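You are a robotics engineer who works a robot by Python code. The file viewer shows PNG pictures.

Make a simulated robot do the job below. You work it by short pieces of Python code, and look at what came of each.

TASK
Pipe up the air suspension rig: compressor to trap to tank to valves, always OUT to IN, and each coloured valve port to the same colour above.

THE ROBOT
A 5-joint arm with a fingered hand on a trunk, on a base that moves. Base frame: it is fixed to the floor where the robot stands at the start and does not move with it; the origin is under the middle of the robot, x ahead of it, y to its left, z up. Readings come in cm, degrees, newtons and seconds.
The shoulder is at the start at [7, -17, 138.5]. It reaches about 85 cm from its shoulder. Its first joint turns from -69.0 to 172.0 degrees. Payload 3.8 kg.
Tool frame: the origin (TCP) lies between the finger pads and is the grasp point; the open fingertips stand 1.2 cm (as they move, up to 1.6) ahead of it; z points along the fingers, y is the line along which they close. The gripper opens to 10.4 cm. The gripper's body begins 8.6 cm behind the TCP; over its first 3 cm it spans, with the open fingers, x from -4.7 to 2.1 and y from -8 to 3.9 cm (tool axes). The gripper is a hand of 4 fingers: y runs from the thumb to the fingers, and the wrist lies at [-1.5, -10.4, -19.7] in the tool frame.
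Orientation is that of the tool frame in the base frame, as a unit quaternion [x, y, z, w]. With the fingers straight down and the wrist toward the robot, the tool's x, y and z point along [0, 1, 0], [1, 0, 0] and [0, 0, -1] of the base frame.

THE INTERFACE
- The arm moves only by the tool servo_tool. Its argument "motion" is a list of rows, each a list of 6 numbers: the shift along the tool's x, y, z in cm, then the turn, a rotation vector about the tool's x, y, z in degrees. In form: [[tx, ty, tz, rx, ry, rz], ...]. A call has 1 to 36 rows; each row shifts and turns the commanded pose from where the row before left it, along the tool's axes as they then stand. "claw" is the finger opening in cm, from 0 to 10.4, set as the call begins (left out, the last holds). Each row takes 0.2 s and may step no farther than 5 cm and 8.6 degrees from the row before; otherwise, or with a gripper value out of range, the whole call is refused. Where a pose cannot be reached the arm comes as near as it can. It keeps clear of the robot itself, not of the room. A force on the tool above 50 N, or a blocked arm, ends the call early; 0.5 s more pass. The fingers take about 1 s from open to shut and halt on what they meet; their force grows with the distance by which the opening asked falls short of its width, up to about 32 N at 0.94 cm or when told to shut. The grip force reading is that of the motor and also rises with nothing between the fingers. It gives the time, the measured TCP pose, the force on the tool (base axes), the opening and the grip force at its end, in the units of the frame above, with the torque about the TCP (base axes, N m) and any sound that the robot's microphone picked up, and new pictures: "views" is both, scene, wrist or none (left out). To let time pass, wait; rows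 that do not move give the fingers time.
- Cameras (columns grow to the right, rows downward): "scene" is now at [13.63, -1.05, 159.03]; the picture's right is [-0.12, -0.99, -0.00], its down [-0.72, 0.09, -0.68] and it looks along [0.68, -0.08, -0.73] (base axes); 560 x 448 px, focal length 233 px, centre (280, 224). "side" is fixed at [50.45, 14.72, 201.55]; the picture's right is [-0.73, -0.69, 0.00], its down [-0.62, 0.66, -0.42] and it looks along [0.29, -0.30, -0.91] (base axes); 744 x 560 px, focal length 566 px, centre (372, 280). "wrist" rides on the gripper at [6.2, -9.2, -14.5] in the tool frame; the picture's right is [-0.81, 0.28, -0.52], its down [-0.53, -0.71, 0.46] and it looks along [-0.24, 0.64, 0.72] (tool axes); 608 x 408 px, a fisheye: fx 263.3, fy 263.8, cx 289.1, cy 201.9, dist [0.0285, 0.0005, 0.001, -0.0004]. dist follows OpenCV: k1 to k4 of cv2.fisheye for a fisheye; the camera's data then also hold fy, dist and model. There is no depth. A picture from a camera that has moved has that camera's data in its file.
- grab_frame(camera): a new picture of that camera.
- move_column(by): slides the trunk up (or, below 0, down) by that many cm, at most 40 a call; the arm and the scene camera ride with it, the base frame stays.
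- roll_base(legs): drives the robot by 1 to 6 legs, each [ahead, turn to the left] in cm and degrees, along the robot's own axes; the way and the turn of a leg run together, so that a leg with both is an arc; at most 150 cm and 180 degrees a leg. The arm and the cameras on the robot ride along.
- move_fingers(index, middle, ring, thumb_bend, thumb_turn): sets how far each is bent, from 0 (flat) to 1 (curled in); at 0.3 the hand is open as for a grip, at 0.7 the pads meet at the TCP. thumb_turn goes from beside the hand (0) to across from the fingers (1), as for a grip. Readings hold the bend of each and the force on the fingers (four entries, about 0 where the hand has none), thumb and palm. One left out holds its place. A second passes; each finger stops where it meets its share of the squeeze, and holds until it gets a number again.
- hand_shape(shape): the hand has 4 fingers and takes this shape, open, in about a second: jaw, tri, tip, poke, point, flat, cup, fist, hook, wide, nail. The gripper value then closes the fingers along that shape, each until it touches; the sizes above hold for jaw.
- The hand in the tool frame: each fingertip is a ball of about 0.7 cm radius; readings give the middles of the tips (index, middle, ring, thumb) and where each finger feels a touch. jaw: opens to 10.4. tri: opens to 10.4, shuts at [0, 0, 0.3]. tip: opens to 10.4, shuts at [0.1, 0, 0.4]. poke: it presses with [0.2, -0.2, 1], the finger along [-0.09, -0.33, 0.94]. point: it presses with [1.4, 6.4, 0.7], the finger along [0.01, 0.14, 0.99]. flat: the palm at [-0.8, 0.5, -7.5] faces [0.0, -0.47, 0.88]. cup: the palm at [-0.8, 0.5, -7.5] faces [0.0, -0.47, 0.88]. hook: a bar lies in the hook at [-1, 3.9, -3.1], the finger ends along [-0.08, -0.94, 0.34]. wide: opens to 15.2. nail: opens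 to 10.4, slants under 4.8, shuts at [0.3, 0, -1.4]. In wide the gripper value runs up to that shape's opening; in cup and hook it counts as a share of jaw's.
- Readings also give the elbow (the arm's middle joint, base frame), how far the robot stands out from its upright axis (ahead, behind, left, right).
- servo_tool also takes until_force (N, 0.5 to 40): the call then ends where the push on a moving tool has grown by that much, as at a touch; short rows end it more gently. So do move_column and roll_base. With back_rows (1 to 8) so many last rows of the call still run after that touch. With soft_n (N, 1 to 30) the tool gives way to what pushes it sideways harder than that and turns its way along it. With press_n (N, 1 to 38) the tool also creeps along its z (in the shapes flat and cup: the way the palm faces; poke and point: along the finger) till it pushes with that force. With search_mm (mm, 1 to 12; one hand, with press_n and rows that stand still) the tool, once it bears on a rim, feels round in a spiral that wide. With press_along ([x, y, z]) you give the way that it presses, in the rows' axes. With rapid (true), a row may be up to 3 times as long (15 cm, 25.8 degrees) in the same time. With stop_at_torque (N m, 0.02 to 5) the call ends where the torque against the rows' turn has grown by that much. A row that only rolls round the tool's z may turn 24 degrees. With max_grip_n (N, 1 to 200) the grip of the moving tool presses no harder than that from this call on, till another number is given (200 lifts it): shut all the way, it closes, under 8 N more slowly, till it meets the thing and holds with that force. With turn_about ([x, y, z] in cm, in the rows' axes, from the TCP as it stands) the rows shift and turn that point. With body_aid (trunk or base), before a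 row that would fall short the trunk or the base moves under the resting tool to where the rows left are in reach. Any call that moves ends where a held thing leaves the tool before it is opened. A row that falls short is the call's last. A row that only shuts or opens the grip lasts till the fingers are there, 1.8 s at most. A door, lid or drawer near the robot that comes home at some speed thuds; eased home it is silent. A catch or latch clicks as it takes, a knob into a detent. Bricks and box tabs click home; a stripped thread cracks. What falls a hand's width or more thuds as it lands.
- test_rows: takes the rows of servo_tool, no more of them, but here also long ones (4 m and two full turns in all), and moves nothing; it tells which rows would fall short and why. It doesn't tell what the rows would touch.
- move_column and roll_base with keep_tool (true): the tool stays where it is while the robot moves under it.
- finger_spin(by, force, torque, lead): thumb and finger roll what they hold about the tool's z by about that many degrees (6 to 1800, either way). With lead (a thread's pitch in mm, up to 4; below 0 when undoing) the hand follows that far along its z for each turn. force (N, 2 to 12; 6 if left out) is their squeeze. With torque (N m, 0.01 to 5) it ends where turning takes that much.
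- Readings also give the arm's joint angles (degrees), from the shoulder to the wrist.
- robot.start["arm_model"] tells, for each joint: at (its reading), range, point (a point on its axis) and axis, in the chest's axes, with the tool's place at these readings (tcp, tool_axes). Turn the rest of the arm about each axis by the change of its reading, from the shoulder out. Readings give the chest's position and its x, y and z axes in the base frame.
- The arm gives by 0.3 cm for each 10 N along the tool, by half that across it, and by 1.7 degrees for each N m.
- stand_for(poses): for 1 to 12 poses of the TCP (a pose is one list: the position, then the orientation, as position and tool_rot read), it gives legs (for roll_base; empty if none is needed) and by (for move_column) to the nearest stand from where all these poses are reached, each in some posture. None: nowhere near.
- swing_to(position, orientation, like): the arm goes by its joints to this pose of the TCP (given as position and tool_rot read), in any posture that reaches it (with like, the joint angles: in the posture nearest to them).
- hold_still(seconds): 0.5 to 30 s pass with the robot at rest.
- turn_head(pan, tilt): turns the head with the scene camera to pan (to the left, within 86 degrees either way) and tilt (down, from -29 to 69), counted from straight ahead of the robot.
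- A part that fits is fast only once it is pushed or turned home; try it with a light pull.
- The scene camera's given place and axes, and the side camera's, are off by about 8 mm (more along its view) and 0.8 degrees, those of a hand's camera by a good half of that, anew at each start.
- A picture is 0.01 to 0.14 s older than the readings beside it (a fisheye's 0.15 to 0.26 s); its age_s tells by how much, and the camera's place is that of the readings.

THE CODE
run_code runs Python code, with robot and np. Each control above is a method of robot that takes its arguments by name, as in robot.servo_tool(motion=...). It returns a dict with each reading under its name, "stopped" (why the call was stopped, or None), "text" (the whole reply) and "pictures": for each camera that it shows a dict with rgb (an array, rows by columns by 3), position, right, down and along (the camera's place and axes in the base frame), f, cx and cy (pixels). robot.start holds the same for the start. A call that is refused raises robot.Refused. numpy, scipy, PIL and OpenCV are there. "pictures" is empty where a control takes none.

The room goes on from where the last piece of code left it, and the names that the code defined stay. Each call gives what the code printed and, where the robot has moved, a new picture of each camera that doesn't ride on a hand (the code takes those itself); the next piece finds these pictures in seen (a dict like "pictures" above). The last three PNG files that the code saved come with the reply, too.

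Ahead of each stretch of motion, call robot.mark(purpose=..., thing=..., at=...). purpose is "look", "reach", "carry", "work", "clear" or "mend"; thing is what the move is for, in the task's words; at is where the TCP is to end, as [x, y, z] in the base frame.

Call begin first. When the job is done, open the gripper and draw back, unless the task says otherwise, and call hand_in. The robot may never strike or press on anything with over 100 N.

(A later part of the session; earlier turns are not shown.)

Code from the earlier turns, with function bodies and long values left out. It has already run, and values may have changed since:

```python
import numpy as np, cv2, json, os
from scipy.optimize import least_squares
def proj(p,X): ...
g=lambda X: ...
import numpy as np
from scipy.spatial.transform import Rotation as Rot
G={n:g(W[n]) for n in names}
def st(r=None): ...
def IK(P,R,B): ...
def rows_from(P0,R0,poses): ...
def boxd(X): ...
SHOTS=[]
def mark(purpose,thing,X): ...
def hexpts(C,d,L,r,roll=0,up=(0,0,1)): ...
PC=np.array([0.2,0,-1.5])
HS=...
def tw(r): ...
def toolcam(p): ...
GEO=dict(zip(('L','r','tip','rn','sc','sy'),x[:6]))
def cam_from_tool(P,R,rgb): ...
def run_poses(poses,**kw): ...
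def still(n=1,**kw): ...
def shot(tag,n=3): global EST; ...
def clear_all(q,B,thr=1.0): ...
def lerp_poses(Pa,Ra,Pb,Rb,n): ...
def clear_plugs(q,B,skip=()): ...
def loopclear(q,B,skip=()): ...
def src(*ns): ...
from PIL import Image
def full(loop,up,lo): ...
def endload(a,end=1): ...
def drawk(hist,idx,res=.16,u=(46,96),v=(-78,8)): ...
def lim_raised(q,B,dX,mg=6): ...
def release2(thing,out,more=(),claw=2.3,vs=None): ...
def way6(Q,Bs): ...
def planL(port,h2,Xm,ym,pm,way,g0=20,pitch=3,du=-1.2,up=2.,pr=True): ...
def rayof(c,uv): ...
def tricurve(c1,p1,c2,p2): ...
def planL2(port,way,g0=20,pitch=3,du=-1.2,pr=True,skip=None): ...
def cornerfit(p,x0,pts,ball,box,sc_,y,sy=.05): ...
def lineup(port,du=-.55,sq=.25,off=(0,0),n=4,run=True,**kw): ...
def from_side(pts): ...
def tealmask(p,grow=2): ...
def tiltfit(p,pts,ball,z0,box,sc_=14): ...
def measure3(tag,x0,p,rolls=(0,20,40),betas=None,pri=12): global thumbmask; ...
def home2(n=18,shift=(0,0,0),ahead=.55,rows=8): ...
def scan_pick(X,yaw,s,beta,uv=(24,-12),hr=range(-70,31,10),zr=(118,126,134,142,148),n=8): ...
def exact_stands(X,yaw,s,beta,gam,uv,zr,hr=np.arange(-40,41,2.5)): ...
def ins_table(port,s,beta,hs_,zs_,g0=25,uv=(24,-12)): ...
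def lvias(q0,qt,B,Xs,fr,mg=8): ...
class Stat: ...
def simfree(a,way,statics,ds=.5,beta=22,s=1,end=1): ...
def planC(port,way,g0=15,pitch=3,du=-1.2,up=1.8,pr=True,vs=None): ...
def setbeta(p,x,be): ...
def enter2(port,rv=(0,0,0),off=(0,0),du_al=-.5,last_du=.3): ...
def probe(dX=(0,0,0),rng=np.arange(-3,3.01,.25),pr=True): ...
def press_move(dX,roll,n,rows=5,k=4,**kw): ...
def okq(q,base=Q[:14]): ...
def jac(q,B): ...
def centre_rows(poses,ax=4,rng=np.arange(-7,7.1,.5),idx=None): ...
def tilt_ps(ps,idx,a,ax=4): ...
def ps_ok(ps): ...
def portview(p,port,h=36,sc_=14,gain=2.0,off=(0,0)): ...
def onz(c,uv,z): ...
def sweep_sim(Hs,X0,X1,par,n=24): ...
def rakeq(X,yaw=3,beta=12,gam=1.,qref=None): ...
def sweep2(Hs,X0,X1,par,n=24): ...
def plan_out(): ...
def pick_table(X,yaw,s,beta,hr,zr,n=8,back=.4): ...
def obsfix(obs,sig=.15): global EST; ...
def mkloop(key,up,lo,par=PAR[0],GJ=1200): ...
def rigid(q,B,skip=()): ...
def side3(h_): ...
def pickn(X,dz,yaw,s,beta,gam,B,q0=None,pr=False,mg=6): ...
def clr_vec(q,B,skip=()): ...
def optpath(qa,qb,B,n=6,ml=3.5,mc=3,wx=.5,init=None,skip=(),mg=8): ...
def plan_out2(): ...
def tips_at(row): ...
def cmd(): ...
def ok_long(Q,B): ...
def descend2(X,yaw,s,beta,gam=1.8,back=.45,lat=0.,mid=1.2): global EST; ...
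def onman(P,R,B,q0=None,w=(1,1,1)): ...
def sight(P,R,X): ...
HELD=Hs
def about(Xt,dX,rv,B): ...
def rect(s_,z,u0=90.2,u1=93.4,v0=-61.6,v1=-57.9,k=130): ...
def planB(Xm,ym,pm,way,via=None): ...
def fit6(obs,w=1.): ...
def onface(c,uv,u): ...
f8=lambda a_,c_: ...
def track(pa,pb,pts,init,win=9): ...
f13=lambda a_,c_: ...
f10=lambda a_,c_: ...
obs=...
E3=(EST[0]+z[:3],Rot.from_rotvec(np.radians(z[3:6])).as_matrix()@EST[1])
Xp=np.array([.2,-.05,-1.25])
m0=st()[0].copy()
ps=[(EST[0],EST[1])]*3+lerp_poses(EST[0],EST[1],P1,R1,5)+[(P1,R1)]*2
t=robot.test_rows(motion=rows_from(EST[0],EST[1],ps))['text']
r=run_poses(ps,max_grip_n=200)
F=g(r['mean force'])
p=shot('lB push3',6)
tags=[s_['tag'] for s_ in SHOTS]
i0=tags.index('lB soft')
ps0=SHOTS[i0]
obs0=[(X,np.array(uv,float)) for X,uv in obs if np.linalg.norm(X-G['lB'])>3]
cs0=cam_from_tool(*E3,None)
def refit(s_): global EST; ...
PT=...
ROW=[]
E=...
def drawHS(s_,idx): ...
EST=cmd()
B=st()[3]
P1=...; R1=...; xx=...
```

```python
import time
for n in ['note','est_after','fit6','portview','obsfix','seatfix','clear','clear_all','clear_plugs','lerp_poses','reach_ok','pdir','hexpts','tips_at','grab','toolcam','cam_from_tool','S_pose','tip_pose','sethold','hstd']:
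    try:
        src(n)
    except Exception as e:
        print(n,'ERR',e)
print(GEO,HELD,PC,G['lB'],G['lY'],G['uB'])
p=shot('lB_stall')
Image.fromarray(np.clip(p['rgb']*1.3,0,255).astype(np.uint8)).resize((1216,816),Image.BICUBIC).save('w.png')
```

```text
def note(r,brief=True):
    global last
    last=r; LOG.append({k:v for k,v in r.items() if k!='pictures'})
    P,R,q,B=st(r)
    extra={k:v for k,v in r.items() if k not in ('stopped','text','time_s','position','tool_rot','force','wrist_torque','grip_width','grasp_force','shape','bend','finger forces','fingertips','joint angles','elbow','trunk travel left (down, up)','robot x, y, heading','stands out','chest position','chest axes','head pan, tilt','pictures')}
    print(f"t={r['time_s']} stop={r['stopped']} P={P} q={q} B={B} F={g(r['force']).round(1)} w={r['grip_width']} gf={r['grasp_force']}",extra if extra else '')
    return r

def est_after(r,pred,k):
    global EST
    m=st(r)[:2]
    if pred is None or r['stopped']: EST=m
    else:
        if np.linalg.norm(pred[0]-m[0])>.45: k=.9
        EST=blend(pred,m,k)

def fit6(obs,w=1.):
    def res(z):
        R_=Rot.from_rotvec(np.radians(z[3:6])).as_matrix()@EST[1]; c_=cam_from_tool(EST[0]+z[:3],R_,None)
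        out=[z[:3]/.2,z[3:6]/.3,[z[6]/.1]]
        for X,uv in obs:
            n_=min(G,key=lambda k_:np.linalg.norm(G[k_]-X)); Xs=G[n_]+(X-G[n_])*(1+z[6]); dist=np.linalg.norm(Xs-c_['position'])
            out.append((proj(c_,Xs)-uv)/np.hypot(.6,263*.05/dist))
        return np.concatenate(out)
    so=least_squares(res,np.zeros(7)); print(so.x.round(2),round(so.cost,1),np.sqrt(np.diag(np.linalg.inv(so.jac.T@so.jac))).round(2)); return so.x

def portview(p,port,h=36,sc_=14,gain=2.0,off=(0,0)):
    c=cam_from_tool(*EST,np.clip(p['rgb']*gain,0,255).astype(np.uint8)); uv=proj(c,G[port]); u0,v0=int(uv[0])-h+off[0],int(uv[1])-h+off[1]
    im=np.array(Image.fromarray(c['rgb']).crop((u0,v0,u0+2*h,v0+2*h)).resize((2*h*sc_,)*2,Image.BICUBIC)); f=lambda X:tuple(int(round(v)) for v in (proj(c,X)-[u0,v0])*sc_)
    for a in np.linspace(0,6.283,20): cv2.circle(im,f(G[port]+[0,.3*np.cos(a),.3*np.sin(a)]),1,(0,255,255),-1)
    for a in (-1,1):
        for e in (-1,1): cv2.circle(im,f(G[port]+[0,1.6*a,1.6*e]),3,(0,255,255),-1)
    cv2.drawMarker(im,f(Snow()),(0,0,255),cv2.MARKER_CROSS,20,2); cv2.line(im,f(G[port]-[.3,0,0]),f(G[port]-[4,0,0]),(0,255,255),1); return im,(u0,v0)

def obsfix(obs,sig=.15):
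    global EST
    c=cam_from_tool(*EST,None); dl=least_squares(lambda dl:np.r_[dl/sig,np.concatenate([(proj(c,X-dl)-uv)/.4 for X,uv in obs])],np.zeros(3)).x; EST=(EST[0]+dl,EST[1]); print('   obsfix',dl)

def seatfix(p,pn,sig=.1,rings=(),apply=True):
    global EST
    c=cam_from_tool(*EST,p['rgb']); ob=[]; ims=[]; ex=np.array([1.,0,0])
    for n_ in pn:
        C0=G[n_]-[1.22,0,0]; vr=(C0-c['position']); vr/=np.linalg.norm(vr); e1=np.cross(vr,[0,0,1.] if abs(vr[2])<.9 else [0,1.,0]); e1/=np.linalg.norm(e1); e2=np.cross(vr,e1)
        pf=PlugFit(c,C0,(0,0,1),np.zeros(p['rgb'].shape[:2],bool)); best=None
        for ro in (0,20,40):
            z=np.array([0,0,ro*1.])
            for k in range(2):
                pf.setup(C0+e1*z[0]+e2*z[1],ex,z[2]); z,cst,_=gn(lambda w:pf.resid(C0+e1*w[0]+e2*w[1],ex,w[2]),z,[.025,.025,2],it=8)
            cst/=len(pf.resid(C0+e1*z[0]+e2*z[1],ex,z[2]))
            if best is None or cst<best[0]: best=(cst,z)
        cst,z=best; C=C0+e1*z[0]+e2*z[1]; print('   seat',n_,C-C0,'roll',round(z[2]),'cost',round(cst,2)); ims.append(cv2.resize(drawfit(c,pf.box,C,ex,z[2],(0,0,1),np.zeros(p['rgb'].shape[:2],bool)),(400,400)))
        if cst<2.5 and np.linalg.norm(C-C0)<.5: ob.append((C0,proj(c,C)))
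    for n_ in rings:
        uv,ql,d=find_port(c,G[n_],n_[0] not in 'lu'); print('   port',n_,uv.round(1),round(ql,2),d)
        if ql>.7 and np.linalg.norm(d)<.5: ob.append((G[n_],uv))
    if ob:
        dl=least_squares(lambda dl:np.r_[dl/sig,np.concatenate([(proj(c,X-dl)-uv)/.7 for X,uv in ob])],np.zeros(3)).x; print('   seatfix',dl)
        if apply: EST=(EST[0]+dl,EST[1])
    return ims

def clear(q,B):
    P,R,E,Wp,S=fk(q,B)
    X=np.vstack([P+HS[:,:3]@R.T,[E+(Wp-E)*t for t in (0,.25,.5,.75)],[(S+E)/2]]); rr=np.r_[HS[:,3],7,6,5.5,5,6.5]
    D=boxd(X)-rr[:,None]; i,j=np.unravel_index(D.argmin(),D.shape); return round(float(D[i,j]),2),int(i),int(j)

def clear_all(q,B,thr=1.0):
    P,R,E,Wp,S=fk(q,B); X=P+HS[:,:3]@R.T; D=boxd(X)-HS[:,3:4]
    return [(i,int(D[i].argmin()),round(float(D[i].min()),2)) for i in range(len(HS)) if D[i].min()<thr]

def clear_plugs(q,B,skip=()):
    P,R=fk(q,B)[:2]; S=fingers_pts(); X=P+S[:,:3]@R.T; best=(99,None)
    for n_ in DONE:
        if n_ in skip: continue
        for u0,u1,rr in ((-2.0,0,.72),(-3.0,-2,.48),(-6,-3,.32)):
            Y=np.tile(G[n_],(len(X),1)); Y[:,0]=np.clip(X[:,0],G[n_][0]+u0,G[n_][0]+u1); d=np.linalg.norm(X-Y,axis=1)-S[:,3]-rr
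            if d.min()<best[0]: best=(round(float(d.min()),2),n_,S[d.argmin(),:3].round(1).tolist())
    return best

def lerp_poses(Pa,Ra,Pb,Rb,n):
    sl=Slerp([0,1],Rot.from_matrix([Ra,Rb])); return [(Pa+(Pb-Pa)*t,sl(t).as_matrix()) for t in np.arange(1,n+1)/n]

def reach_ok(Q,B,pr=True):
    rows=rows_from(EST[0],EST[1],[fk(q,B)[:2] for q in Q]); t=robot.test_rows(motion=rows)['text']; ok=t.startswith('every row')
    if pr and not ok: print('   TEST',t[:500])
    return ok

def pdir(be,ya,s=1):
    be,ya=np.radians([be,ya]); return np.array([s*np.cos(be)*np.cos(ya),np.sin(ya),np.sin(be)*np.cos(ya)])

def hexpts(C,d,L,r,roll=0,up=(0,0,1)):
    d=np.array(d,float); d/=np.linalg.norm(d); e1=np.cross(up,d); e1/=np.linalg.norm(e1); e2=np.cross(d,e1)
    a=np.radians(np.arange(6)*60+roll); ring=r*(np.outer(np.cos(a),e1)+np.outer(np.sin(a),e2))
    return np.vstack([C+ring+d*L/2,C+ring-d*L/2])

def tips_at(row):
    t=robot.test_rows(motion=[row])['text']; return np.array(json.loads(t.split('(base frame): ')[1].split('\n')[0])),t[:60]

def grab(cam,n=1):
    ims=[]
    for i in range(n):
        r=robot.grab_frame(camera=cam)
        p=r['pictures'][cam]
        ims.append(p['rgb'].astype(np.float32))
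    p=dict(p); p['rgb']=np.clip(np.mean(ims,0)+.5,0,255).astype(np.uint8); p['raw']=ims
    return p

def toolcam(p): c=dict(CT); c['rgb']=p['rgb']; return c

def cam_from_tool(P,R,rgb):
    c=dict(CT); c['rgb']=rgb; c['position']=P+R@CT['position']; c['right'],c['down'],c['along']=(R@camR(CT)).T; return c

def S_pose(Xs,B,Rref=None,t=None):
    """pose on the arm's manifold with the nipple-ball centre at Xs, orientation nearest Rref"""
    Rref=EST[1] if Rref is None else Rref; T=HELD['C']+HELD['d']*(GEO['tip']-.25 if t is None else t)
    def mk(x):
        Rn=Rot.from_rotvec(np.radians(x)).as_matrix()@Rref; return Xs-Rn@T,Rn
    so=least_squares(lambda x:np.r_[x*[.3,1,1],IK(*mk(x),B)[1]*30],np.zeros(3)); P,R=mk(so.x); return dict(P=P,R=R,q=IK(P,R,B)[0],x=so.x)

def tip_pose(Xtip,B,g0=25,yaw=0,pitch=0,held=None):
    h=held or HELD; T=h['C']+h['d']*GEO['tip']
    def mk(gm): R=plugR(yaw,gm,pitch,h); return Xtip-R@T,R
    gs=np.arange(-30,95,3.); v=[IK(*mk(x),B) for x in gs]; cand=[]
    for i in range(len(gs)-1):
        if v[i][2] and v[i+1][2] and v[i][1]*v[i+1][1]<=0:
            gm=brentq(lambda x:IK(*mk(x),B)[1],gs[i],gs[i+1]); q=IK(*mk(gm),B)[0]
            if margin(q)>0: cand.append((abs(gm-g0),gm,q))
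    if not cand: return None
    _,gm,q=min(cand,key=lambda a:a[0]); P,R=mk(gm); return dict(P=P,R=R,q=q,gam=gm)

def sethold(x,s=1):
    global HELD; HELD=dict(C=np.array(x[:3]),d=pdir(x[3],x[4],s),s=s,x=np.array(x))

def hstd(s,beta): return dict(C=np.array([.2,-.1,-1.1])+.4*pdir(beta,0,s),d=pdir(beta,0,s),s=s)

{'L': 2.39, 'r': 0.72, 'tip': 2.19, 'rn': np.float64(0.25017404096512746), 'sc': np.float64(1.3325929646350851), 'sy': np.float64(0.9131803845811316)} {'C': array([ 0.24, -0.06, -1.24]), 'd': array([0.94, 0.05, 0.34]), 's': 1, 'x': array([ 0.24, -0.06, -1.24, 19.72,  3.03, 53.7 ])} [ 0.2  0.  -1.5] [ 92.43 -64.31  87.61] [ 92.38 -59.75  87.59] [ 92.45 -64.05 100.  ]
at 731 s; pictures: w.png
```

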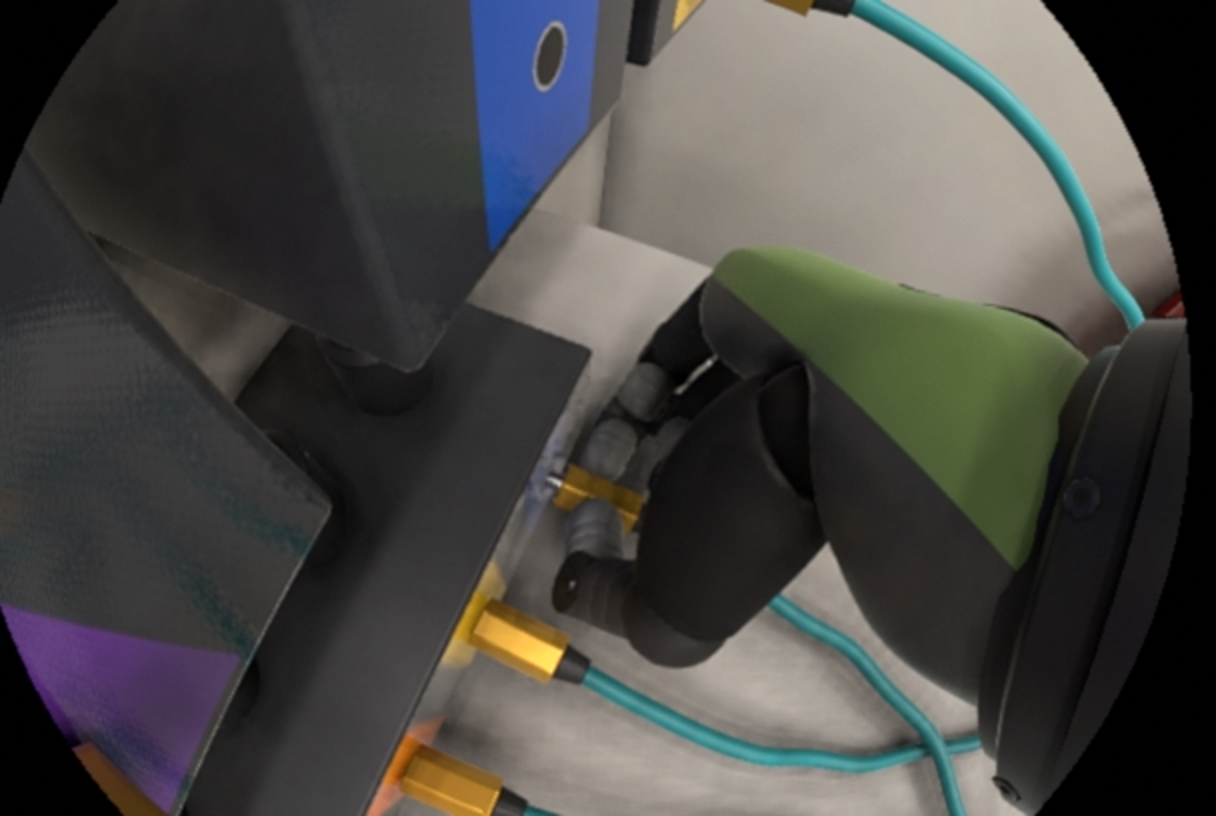

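```python
EST=cmd()
Xp=np.array([.2,-.05,-1.25])
P1,R1,x=about(Xp,[-1.05,-.25,-.2],[0,0,0],B); print(x)
ps=lerp_poses(EST[0],EST[1],P1,R1,3)+[(P1,R1)]*2
print(robot.test_rows(motion=rows_from(EST[0],EST[1],ps))['text'][:80])
mark('mend','blue hose plug in the lower blue valve port',P1)
r=run_poses(ps)
print(r.get('mean force') and g(r['mean force']).round(1), r['wrist_torque'])
p=shot('lB_unl')
Image.fromarray(np.clip(p['rgb']*1.6,0,255).astype(np.uint8)).crop((220,170,370,350)).resize((1050,1260),Image.BICUBIC).save('w.png')
```

```text
cmd-EST [0.25 0.09 0.1 ] [ 0.07 -0.17  0.12]
[-1.06  0.07 -0.07]
every row is in reach
fingertips at the last pose, as now bent (base frame): [[1
t=732.2 stop=None P=[ 91.09 -64.59  86.36] q=[ 53.4  25.2  35.6 -59.6  74.5] B=[ 24.08 -12.03  -4.43 123.2 ] F=[ 4.2  1.2 -1.6] w=0.4 gf=32.5 {'mean force': [2.63, 0.11, -0.44], 'touch': [[0.51, 0.56, -0.84], None, None, [0.25, -0.68, -0.9]], "joints allow a turn about the tool's z of": [0.0, 0.0]}
   err [ 0.23 -0.22 -0.1 ] [-0.25  0.34 -0.32]
[ 2.6 -0.4 -0.4] [-0.04, 0.16, -0.01]
at 732 s; pictures: scene, side, w.png
```

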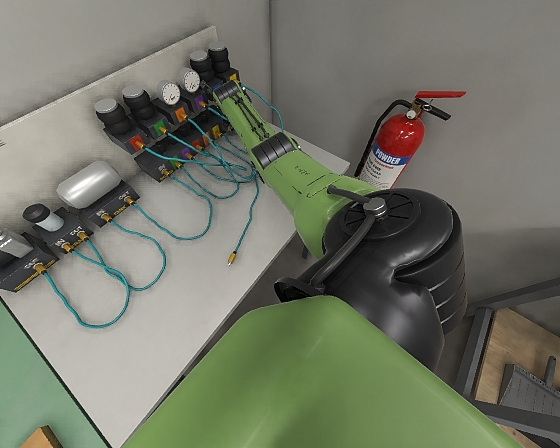

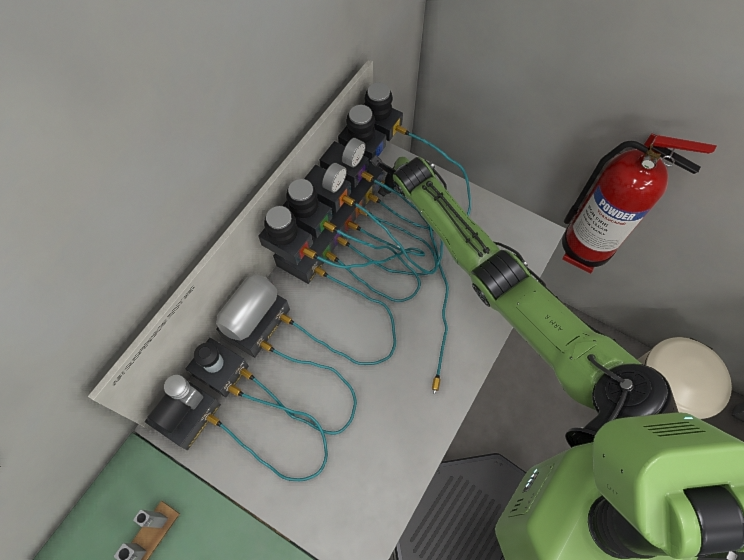

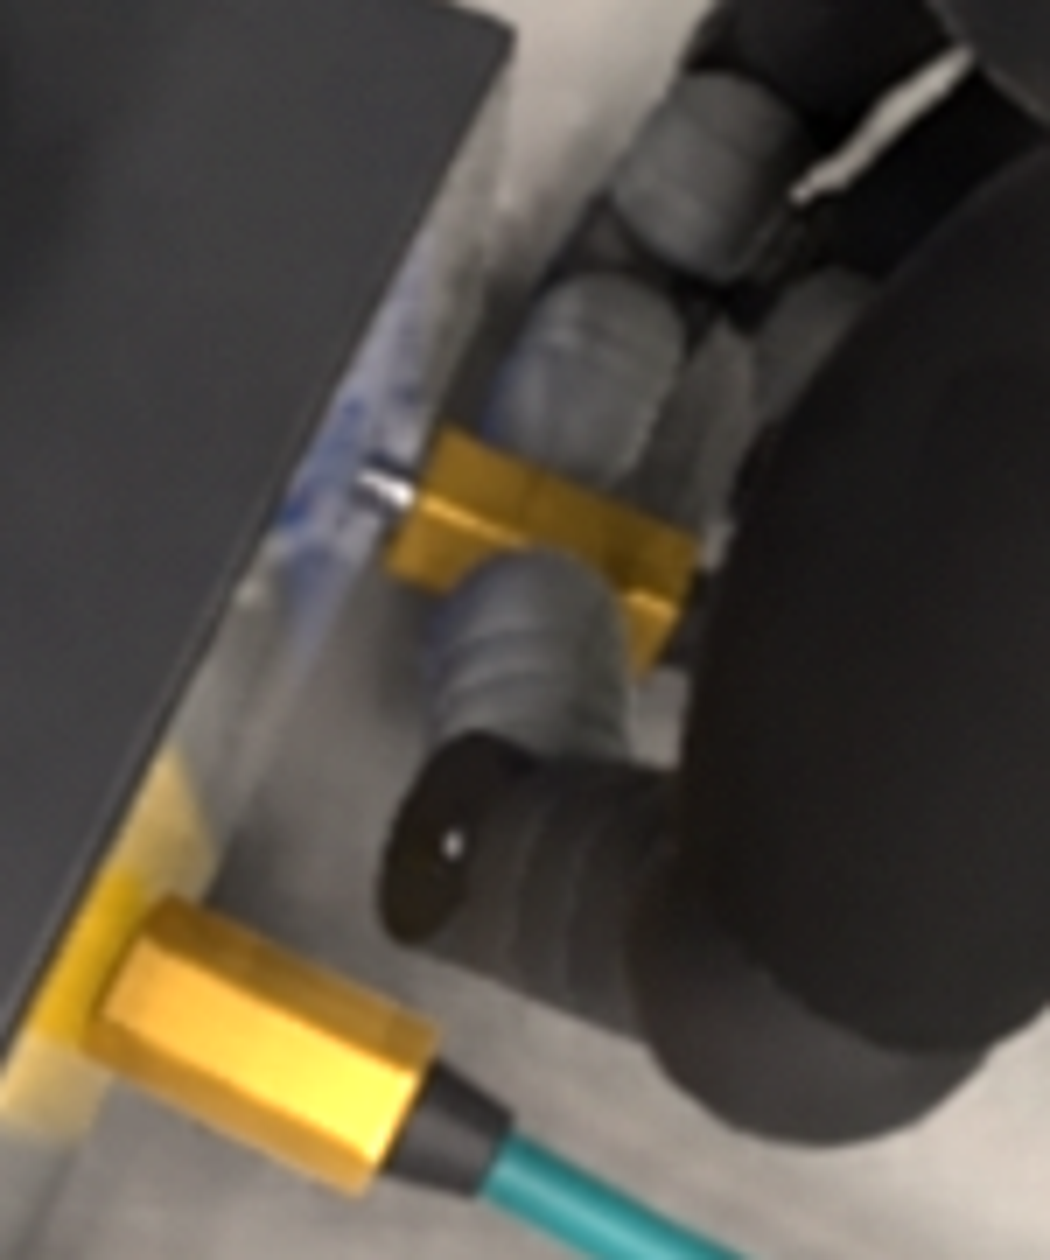

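```python
EST=cmd()
r=still(4,claw=1.8)
print(r['fingertips'],r['finger forces'],r['touch'])
EST=cmd()
p=shot('lB_open',4)
Image.fromarray(np.clip(p['rgb']*1.6,0,255).astype(np.uint8)).crop((220,170,370,350)).resize((1050,1260),Image.BICUBIC).save('w.png')
Image.fromarray(np.clip(p['rgb']*2.0,0,255).astype(np.uint8)).crop((240,200,330,280)).resize((90*13,80*13),Image.BICUBIC).save('w2.png')
E,n=refit(p); print(E[0],n, E[0]-p['tool'][0])
```

```text
cmd-EST [-0.15  0.05  0.05] [ 0.16 -0.19  0.16]
t=734.9 stop=None P=[ 91.12 -64.58  86.38] q=[ 53.8  25.1  35.  -59.3  74.5] B=[ 24.03 -11.97  -4.48 123.18] F=[ 0.7 -0.2  0. ] w=1.86 gf=0.0 {'mean force': [0.83, 0.63, -0.12], "joints allow a turn about the tool's z of": [0.0, 0.0]}
Traceback (most recent call last):
  File "code544", line 3, in <module>
    print(r['fingertips'],r['finger forces'],r['touch'])
                                             ~^^^^^^^^^
KeyError: 'touch'
at 735 s; pictures: scene, side
```

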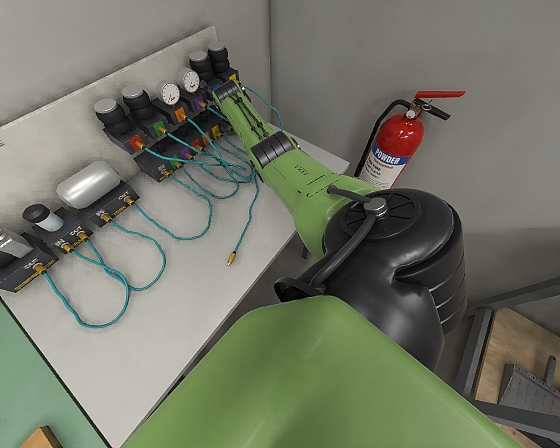

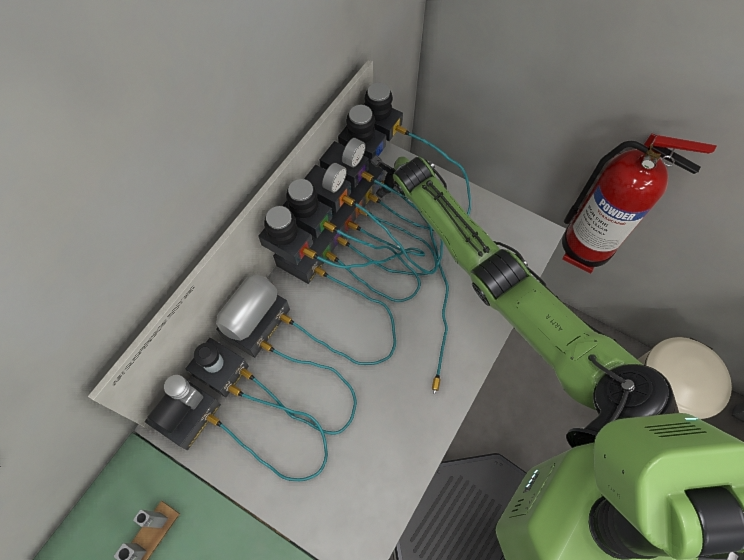

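```python
print(r['fingertips'],r['finger forces'])
EST=cmd()
p=shot('lB_open',4)
Image.fromarray(np.clip(p['rgb']*1.6,0,255).astype(np.uint8)).crop((220,170,370,350)).resize((1050,1260),Image.BICUBIC).save('w.png')
Image.fromarray(np.clip(p['rgb']*2.0,0,255).astype(np.uint8)).crop((240,200,330,280)).resize((90*13,80*13),Image.BICUBIC).save('w2.png')
E,n=refit(p); print(E[0],n, E[0]-p['tool'][0])
```

```text
[[0.27, 1.7, -1.24], [-0.88, -0.42, -4.72], [-2.46, -0.72, -5.57], [0.1, -1.68, -1.46]] [0.0, 0.0, 0.0, 0.0, 0.0, 0.0]
   cmd-EST [ 0.04 -0.    0.04] [-0.    0.   -0.01]
[-0.04  0.25  0.01 -0.26  0.13  0.21  0.01] 7.3 [0.04 0.03 0.05 0.25 0.2  0.25 0.02]
[-0.03  0.25 -0.   -0.18  0.15  0.23  0.01] 7.4 [0.04 0.03 0.04 0.19 0.17 0.24 0.01]
[ 91.08 -64.33  86.38] 9 [-0.03  0.25 -0.  ]
at 735 s; pictures: scene, side, w.png, w2.png
```

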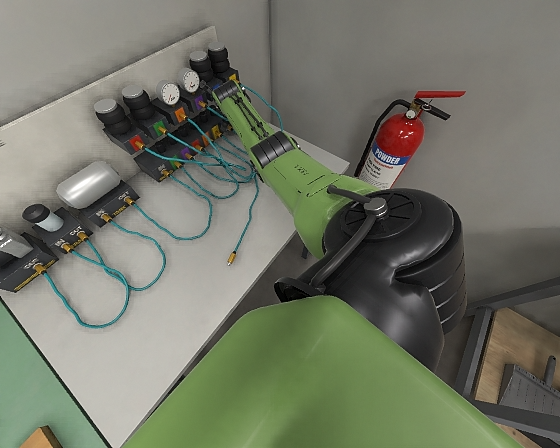

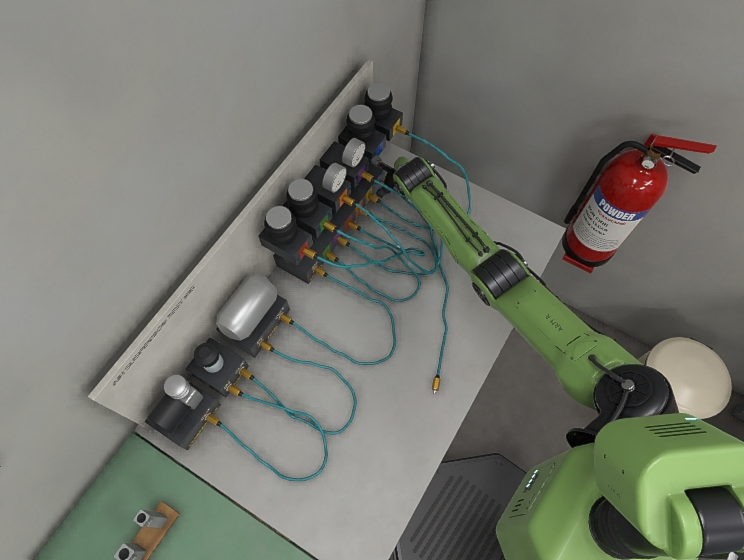

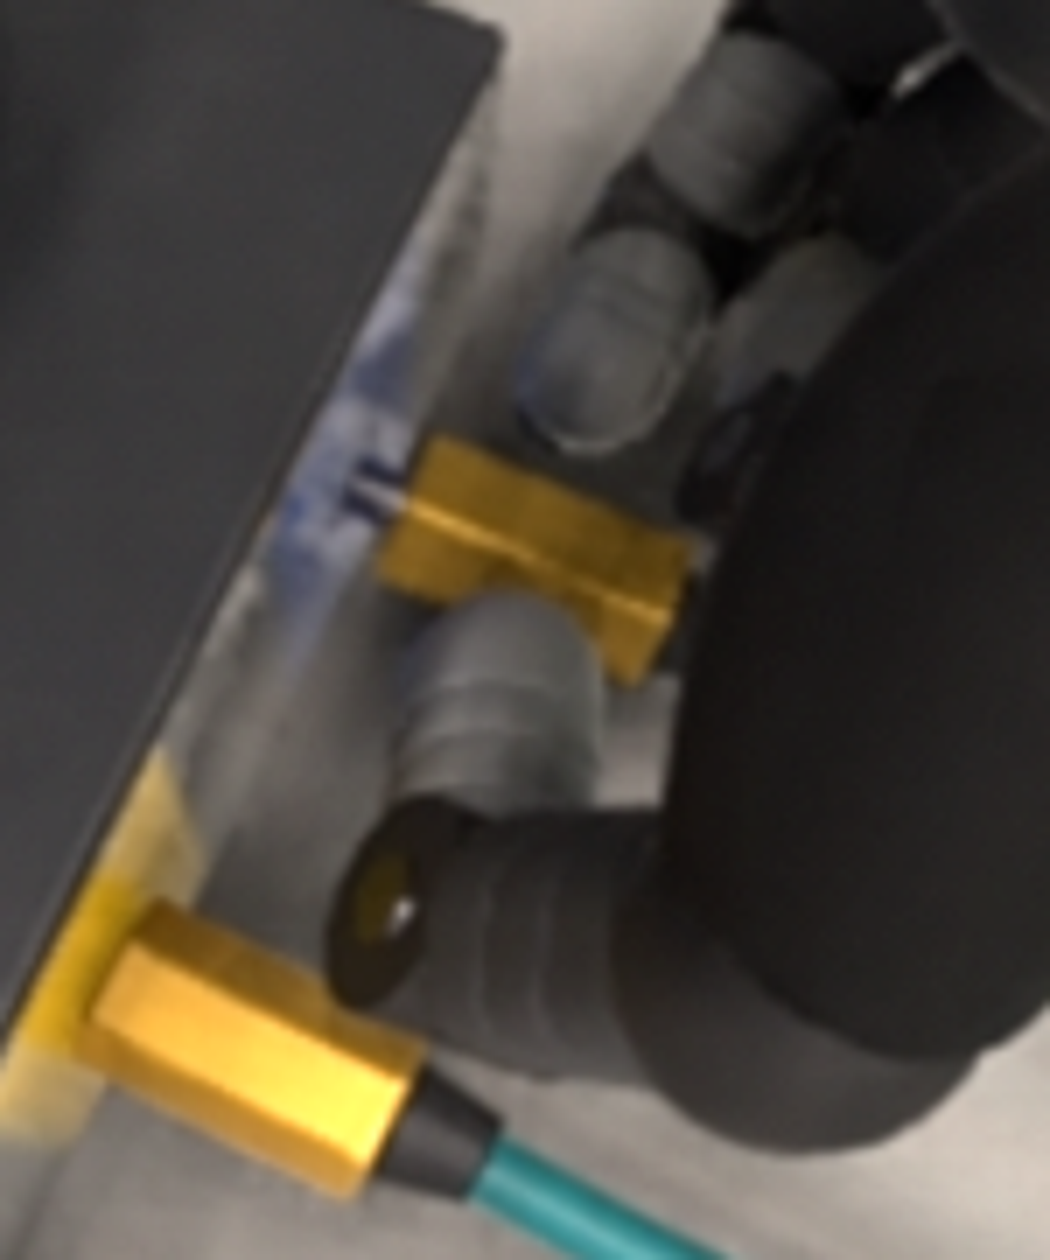

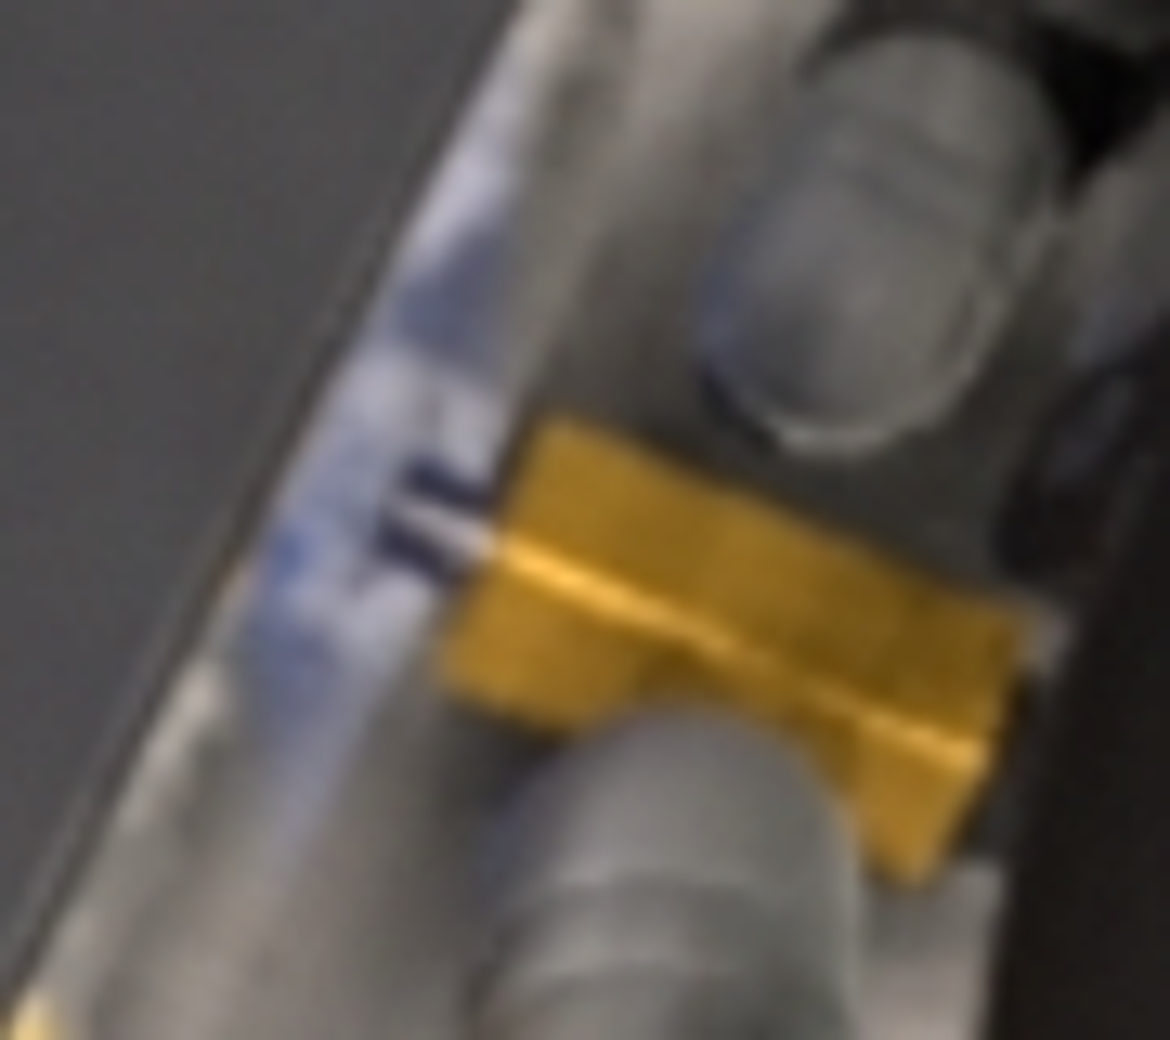

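```python
c=cam_from_tool(*E,p['rgb'])
pts=np.array([(560,410),(437,665),(502,543),(987,752),(1040,612),(915,890)],float)/13+[240,200]
mouth=np.array([392,508])/13+[240,200]
print('port proj',(proj(c,G['lB'])-[240,200])*13)
def plug_of(z):
    gap,pi,ya,ro,dv,dz=z
    d=np.array([np.cos(np.radians(pi))*np.cos(np.radians(ya)),np.sin(np.radians(ya)),np.sin(np.radians(pi))])
    M=G['lB']+[0,dv,dz]
    return M-d*(gap+GEO['L']/2),d
def res(z):
    C,d=plug_of(z); H_=proj(c,hexpts(C,d,GEO['L'],GEO['r'],z[3])); D=pts[:,None]-H_[None]; k=np.linalg.norm(D,axis=-1).argmin(1)
    return np.r_[(D[np.arange(len(pts)),k]/.5).ravel(),z[4]/.06,z[5]/.08,(proj(c,G['lB']+[0,z[4],z[5]])-mouth)/.8]
for ro in (0,15,30,45):
  for pi in (-5,5):
    so=least_squares(res,[.6,pi,0,ro,0,0]); C,d=plug_of(so.x)
    print(so.x.round(2),round(so.cost,1),np.sqrt(np.diag(np.linalg.inv(so.jac.T@so.jac))).round(2),'C',C.round(2),'Ctool',(E[1].T@(C-E[0])).round(2))
print(E[1].round(3))
```

```text
port proj [390.56 506.76]
[ 0.5   2.37  0.26  9.04 -0.05  0.04] 6.8 [0.01 1.69 0.78 1.88 0.03 0.06] C [ 90.74 -64.36  87.58] Ctool [ 0.2  -0.22 -1.21]
[ 0.48 -2.37 -1.4   7.19  0.    0.12] 9.0 [0.02 1.87 0.76 1.9  0.03 0.06] C [ 90.76 -64.27  87.79] Ctool [ 0.31 -0.36 -1.38]
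[ 0.52  4.15  0.91 15.15 -0.03 -0.02] 7.4 [0.01 1.6  0.78 1.89 0.03 0.07] C [ 90.72 -64.36  87.47] Ctool [ 0.14 -0.21 -1.12]
[ 0.52  4.15  0.91 15.15 -0.03 -0.02] 7.4 [0.01 1.6  0.78 1.89 0.03 0.07] C [ 90.72 -64.36  87.47] Ctool [ 0.14 -0.21 -1.12]
[ 0.52  4.15  0.91 15.15 -0.03 -0.02] 7.4 [0.01 1.6  0.78 1.89 0.03 0.07] C [ 90.72 -64.36  87.47] Ctool [ 0.14 -0.21 -1.12]
[ 0.52  4.15  0.91 15.15 -0.03 -0.02] 7.4 [0.01 1.6  0.78 1.89 0.03 0.07] C [ 90.72 -64.36  87.47] Ctool [ 0.14 -0.21 -1.12]
[ 0.5   2.37  0.26 69.04 -0.05  0.04] 6.8 [0.01 1.69 0.78 1.88 0.03 0.06] C [ 90.74 -64.36  87.58] Ctool [ 0.2  -0.22 -1.21]
[ 0.49 -1.42 -1.31 69.3  -0.01  0.12] 8.8 [0.01 1.5  0.74 1.64 0.03 0.06] C [ 90.75 -64.28  87.77] Ctool [ 0.29 -0.34 -1.36]
[[ 0.91  0.1   0.41]
 [ 0.01 -0.98  0.21]
 [ 0.43 -0.19 -0.89]]
at 735 s; pictures: none, as the robot has not moved
```

```python
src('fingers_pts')
EST=cmd()
offT=E[0]-EST[0]; print(offT)
Cw=np.array([90.73,-64.36,87.52])
Ct=np.array([.6,-.12,-1.35])
Xt=Ct
cur=E[0]+E[1]@Ct
for a in (2,3,4,5):
    P1,R1,x=about(Ct,Cw-cur,[0,-a,0],B)
    q1=IK(P1,R1,B)[0]; qt=IK(P1+offT,R1,B)[0]
    print(a,P1.round(2),x.round(2),q1.round(1),'lean',np.degrees(np.arcsin(R1[2,0])).round(1),'yaw',np.degrees(np.arctan2(R1[1,0],R1[0,0])).round(1),'gam',np.degrees(np.arcsin(R1[1,2])).round(1))
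    X=P1+offT+HS[:,:3]@R1.T; D=boxd(X)-HS[:,3:4]; print('   ',[(i,int(D[i].argmin()),round(float(D[i].min()),2)) for i in range(len(HS)) if D[i].min()<1.2], clear_plugs(qt,B))
    # final at home, levelled by 3 deg
    R2=Rot.from_rotvec(np.radians([0,3,0])).as_matrix()@R1; P2=G['lB']-[1.2,0,0]-R2@Ct
    X=P2+HS[:,:3]@R2.T; D=boxd(X)-HS[:,3:4]; print('   home',[(i,int(D[i].argmin()),round(float(D[i].min()),2)) for i in range(len(HS)) if D[i].min()<1.2])
print(HS.round(1))
```

```text
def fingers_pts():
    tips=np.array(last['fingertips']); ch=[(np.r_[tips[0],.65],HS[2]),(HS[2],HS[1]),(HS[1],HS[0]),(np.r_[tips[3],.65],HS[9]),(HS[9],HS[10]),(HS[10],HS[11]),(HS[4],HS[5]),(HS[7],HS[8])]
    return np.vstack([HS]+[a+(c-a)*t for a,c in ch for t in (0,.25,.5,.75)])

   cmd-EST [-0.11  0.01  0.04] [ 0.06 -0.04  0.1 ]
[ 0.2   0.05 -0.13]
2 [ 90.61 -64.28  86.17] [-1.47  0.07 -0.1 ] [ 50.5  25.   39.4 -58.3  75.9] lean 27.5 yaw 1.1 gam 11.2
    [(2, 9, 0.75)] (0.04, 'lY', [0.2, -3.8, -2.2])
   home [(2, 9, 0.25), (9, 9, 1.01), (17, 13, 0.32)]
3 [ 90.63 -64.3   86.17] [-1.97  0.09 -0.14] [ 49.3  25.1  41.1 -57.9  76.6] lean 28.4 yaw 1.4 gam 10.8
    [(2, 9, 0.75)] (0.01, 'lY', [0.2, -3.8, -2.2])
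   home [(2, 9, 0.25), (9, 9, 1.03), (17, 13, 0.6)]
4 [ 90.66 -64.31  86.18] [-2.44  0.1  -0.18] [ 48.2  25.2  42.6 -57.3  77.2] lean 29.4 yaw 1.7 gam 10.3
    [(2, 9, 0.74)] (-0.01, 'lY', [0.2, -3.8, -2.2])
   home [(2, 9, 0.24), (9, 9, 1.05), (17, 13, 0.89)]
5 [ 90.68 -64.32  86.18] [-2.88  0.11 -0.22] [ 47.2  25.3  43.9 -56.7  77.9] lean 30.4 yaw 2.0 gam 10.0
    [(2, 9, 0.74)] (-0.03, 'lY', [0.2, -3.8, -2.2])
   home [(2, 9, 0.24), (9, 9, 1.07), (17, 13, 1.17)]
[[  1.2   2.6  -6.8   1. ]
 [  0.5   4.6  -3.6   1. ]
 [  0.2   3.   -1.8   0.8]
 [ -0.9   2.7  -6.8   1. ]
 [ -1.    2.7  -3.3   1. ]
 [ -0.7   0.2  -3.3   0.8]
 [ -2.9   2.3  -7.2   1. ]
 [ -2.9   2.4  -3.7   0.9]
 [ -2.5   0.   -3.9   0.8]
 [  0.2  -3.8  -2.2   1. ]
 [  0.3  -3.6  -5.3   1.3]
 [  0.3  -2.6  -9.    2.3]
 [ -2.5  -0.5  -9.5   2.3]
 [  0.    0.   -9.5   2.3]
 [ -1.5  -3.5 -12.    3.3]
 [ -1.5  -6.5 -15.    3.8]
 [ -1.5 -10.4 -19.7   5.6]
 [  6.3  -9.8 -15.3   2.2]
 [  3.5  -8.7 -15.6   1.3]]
at 735 s; pictures: scene, side
```

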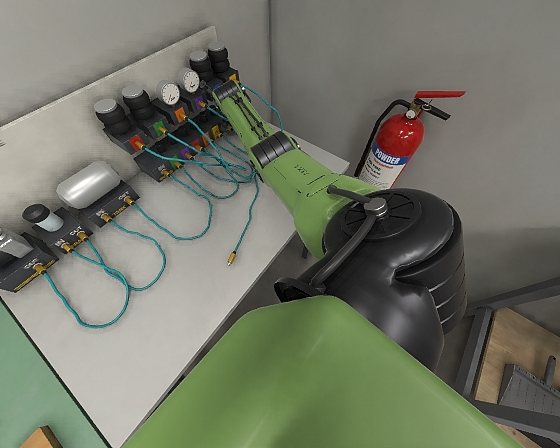

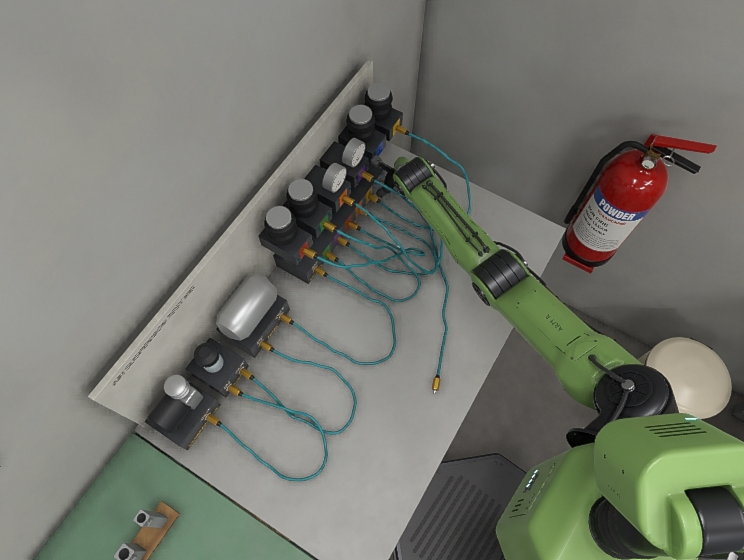

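```python
print('now',clear_plugs(IK(E[0],E[1],B)[0],B))
EST=cmd()
P1,R1,x=about(Ct,Cw-cur,[0,-3.5,0],B)
ps=lerp_poses(EST[0],EST[1],P1,R1,3)+[(P1,R1)]
print(robot.test_rows(motion=rows_from(EST[0],EST[1],ps))['text'][:40])
mark('mend','blue hose plug in the lower blue valve port',P1)
r=run_poses(ps)
print(r['finger forces'])
p=shot('lB_reg',4)
Image.fromarray(np.clip(p['rgb']*1.6,0,255).astype(np.uint8)).crop((200,150,370,350)).resize((170*6,200*6),Image.BICUBIC).save('w.png')
Image.fromarray(np.clip(p['rgb']*2.0,0,255).astype(np.uint8)).crop((240,200,330,280)).resize((90*13,80*13),Image.BICUBIC).save('w2.png')
E,n=refit(p); print(E[0],n, E[0]-p['tool'][0],'Ct',(E[1].T@(Cw-E[0])).round(2))
```

```text
now (0.18, 'lY', [0.2, -3.8, -2.2])
   cmd-EST [0. 0. 0.] [0. 0. 0.]
every row is in reach
fingertips at the 
t=736.0 stop=None P=[ 90.69 -64.36  86.09] q=[ 47.4  25.3  44.2 -58.8  77.6] B=[ 23.97 -11.99  -4.5  123.19] F=[-0.6 -2.   1.4] w=1.84 gf=0.0 {'touch': [None, None, None, [0.26, -4.28, -1.29]], "joints allow a turn about the tool's z of": [0.0, 0.0]}
   err [ 0.05 -0.06 -0.08] [-0.16  0.12 -0.32]
[0.0, 0.0, 0.1, 0.1, 2.6, 0.1]
[-0.07  0.3   0.06  0.22  0.31  0.2   0.01] 40.0 [0.04 0.03 0.09 0.2  0.26 0.28 0.02]
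[ 0.01  0.21 -0.03 -0.25  0.26 -0.03  0.01] 11.4 [0.05 0.04 0.09 0.21 0.28 0.28 0.02]
[ 90.7  -64.15  86.06] 5 [ 0.01  0.21 -0.03] Ct [ 0.72 -0.   -1.28]
at 736 s; pictures: scene, side, w.png, w2.png
```

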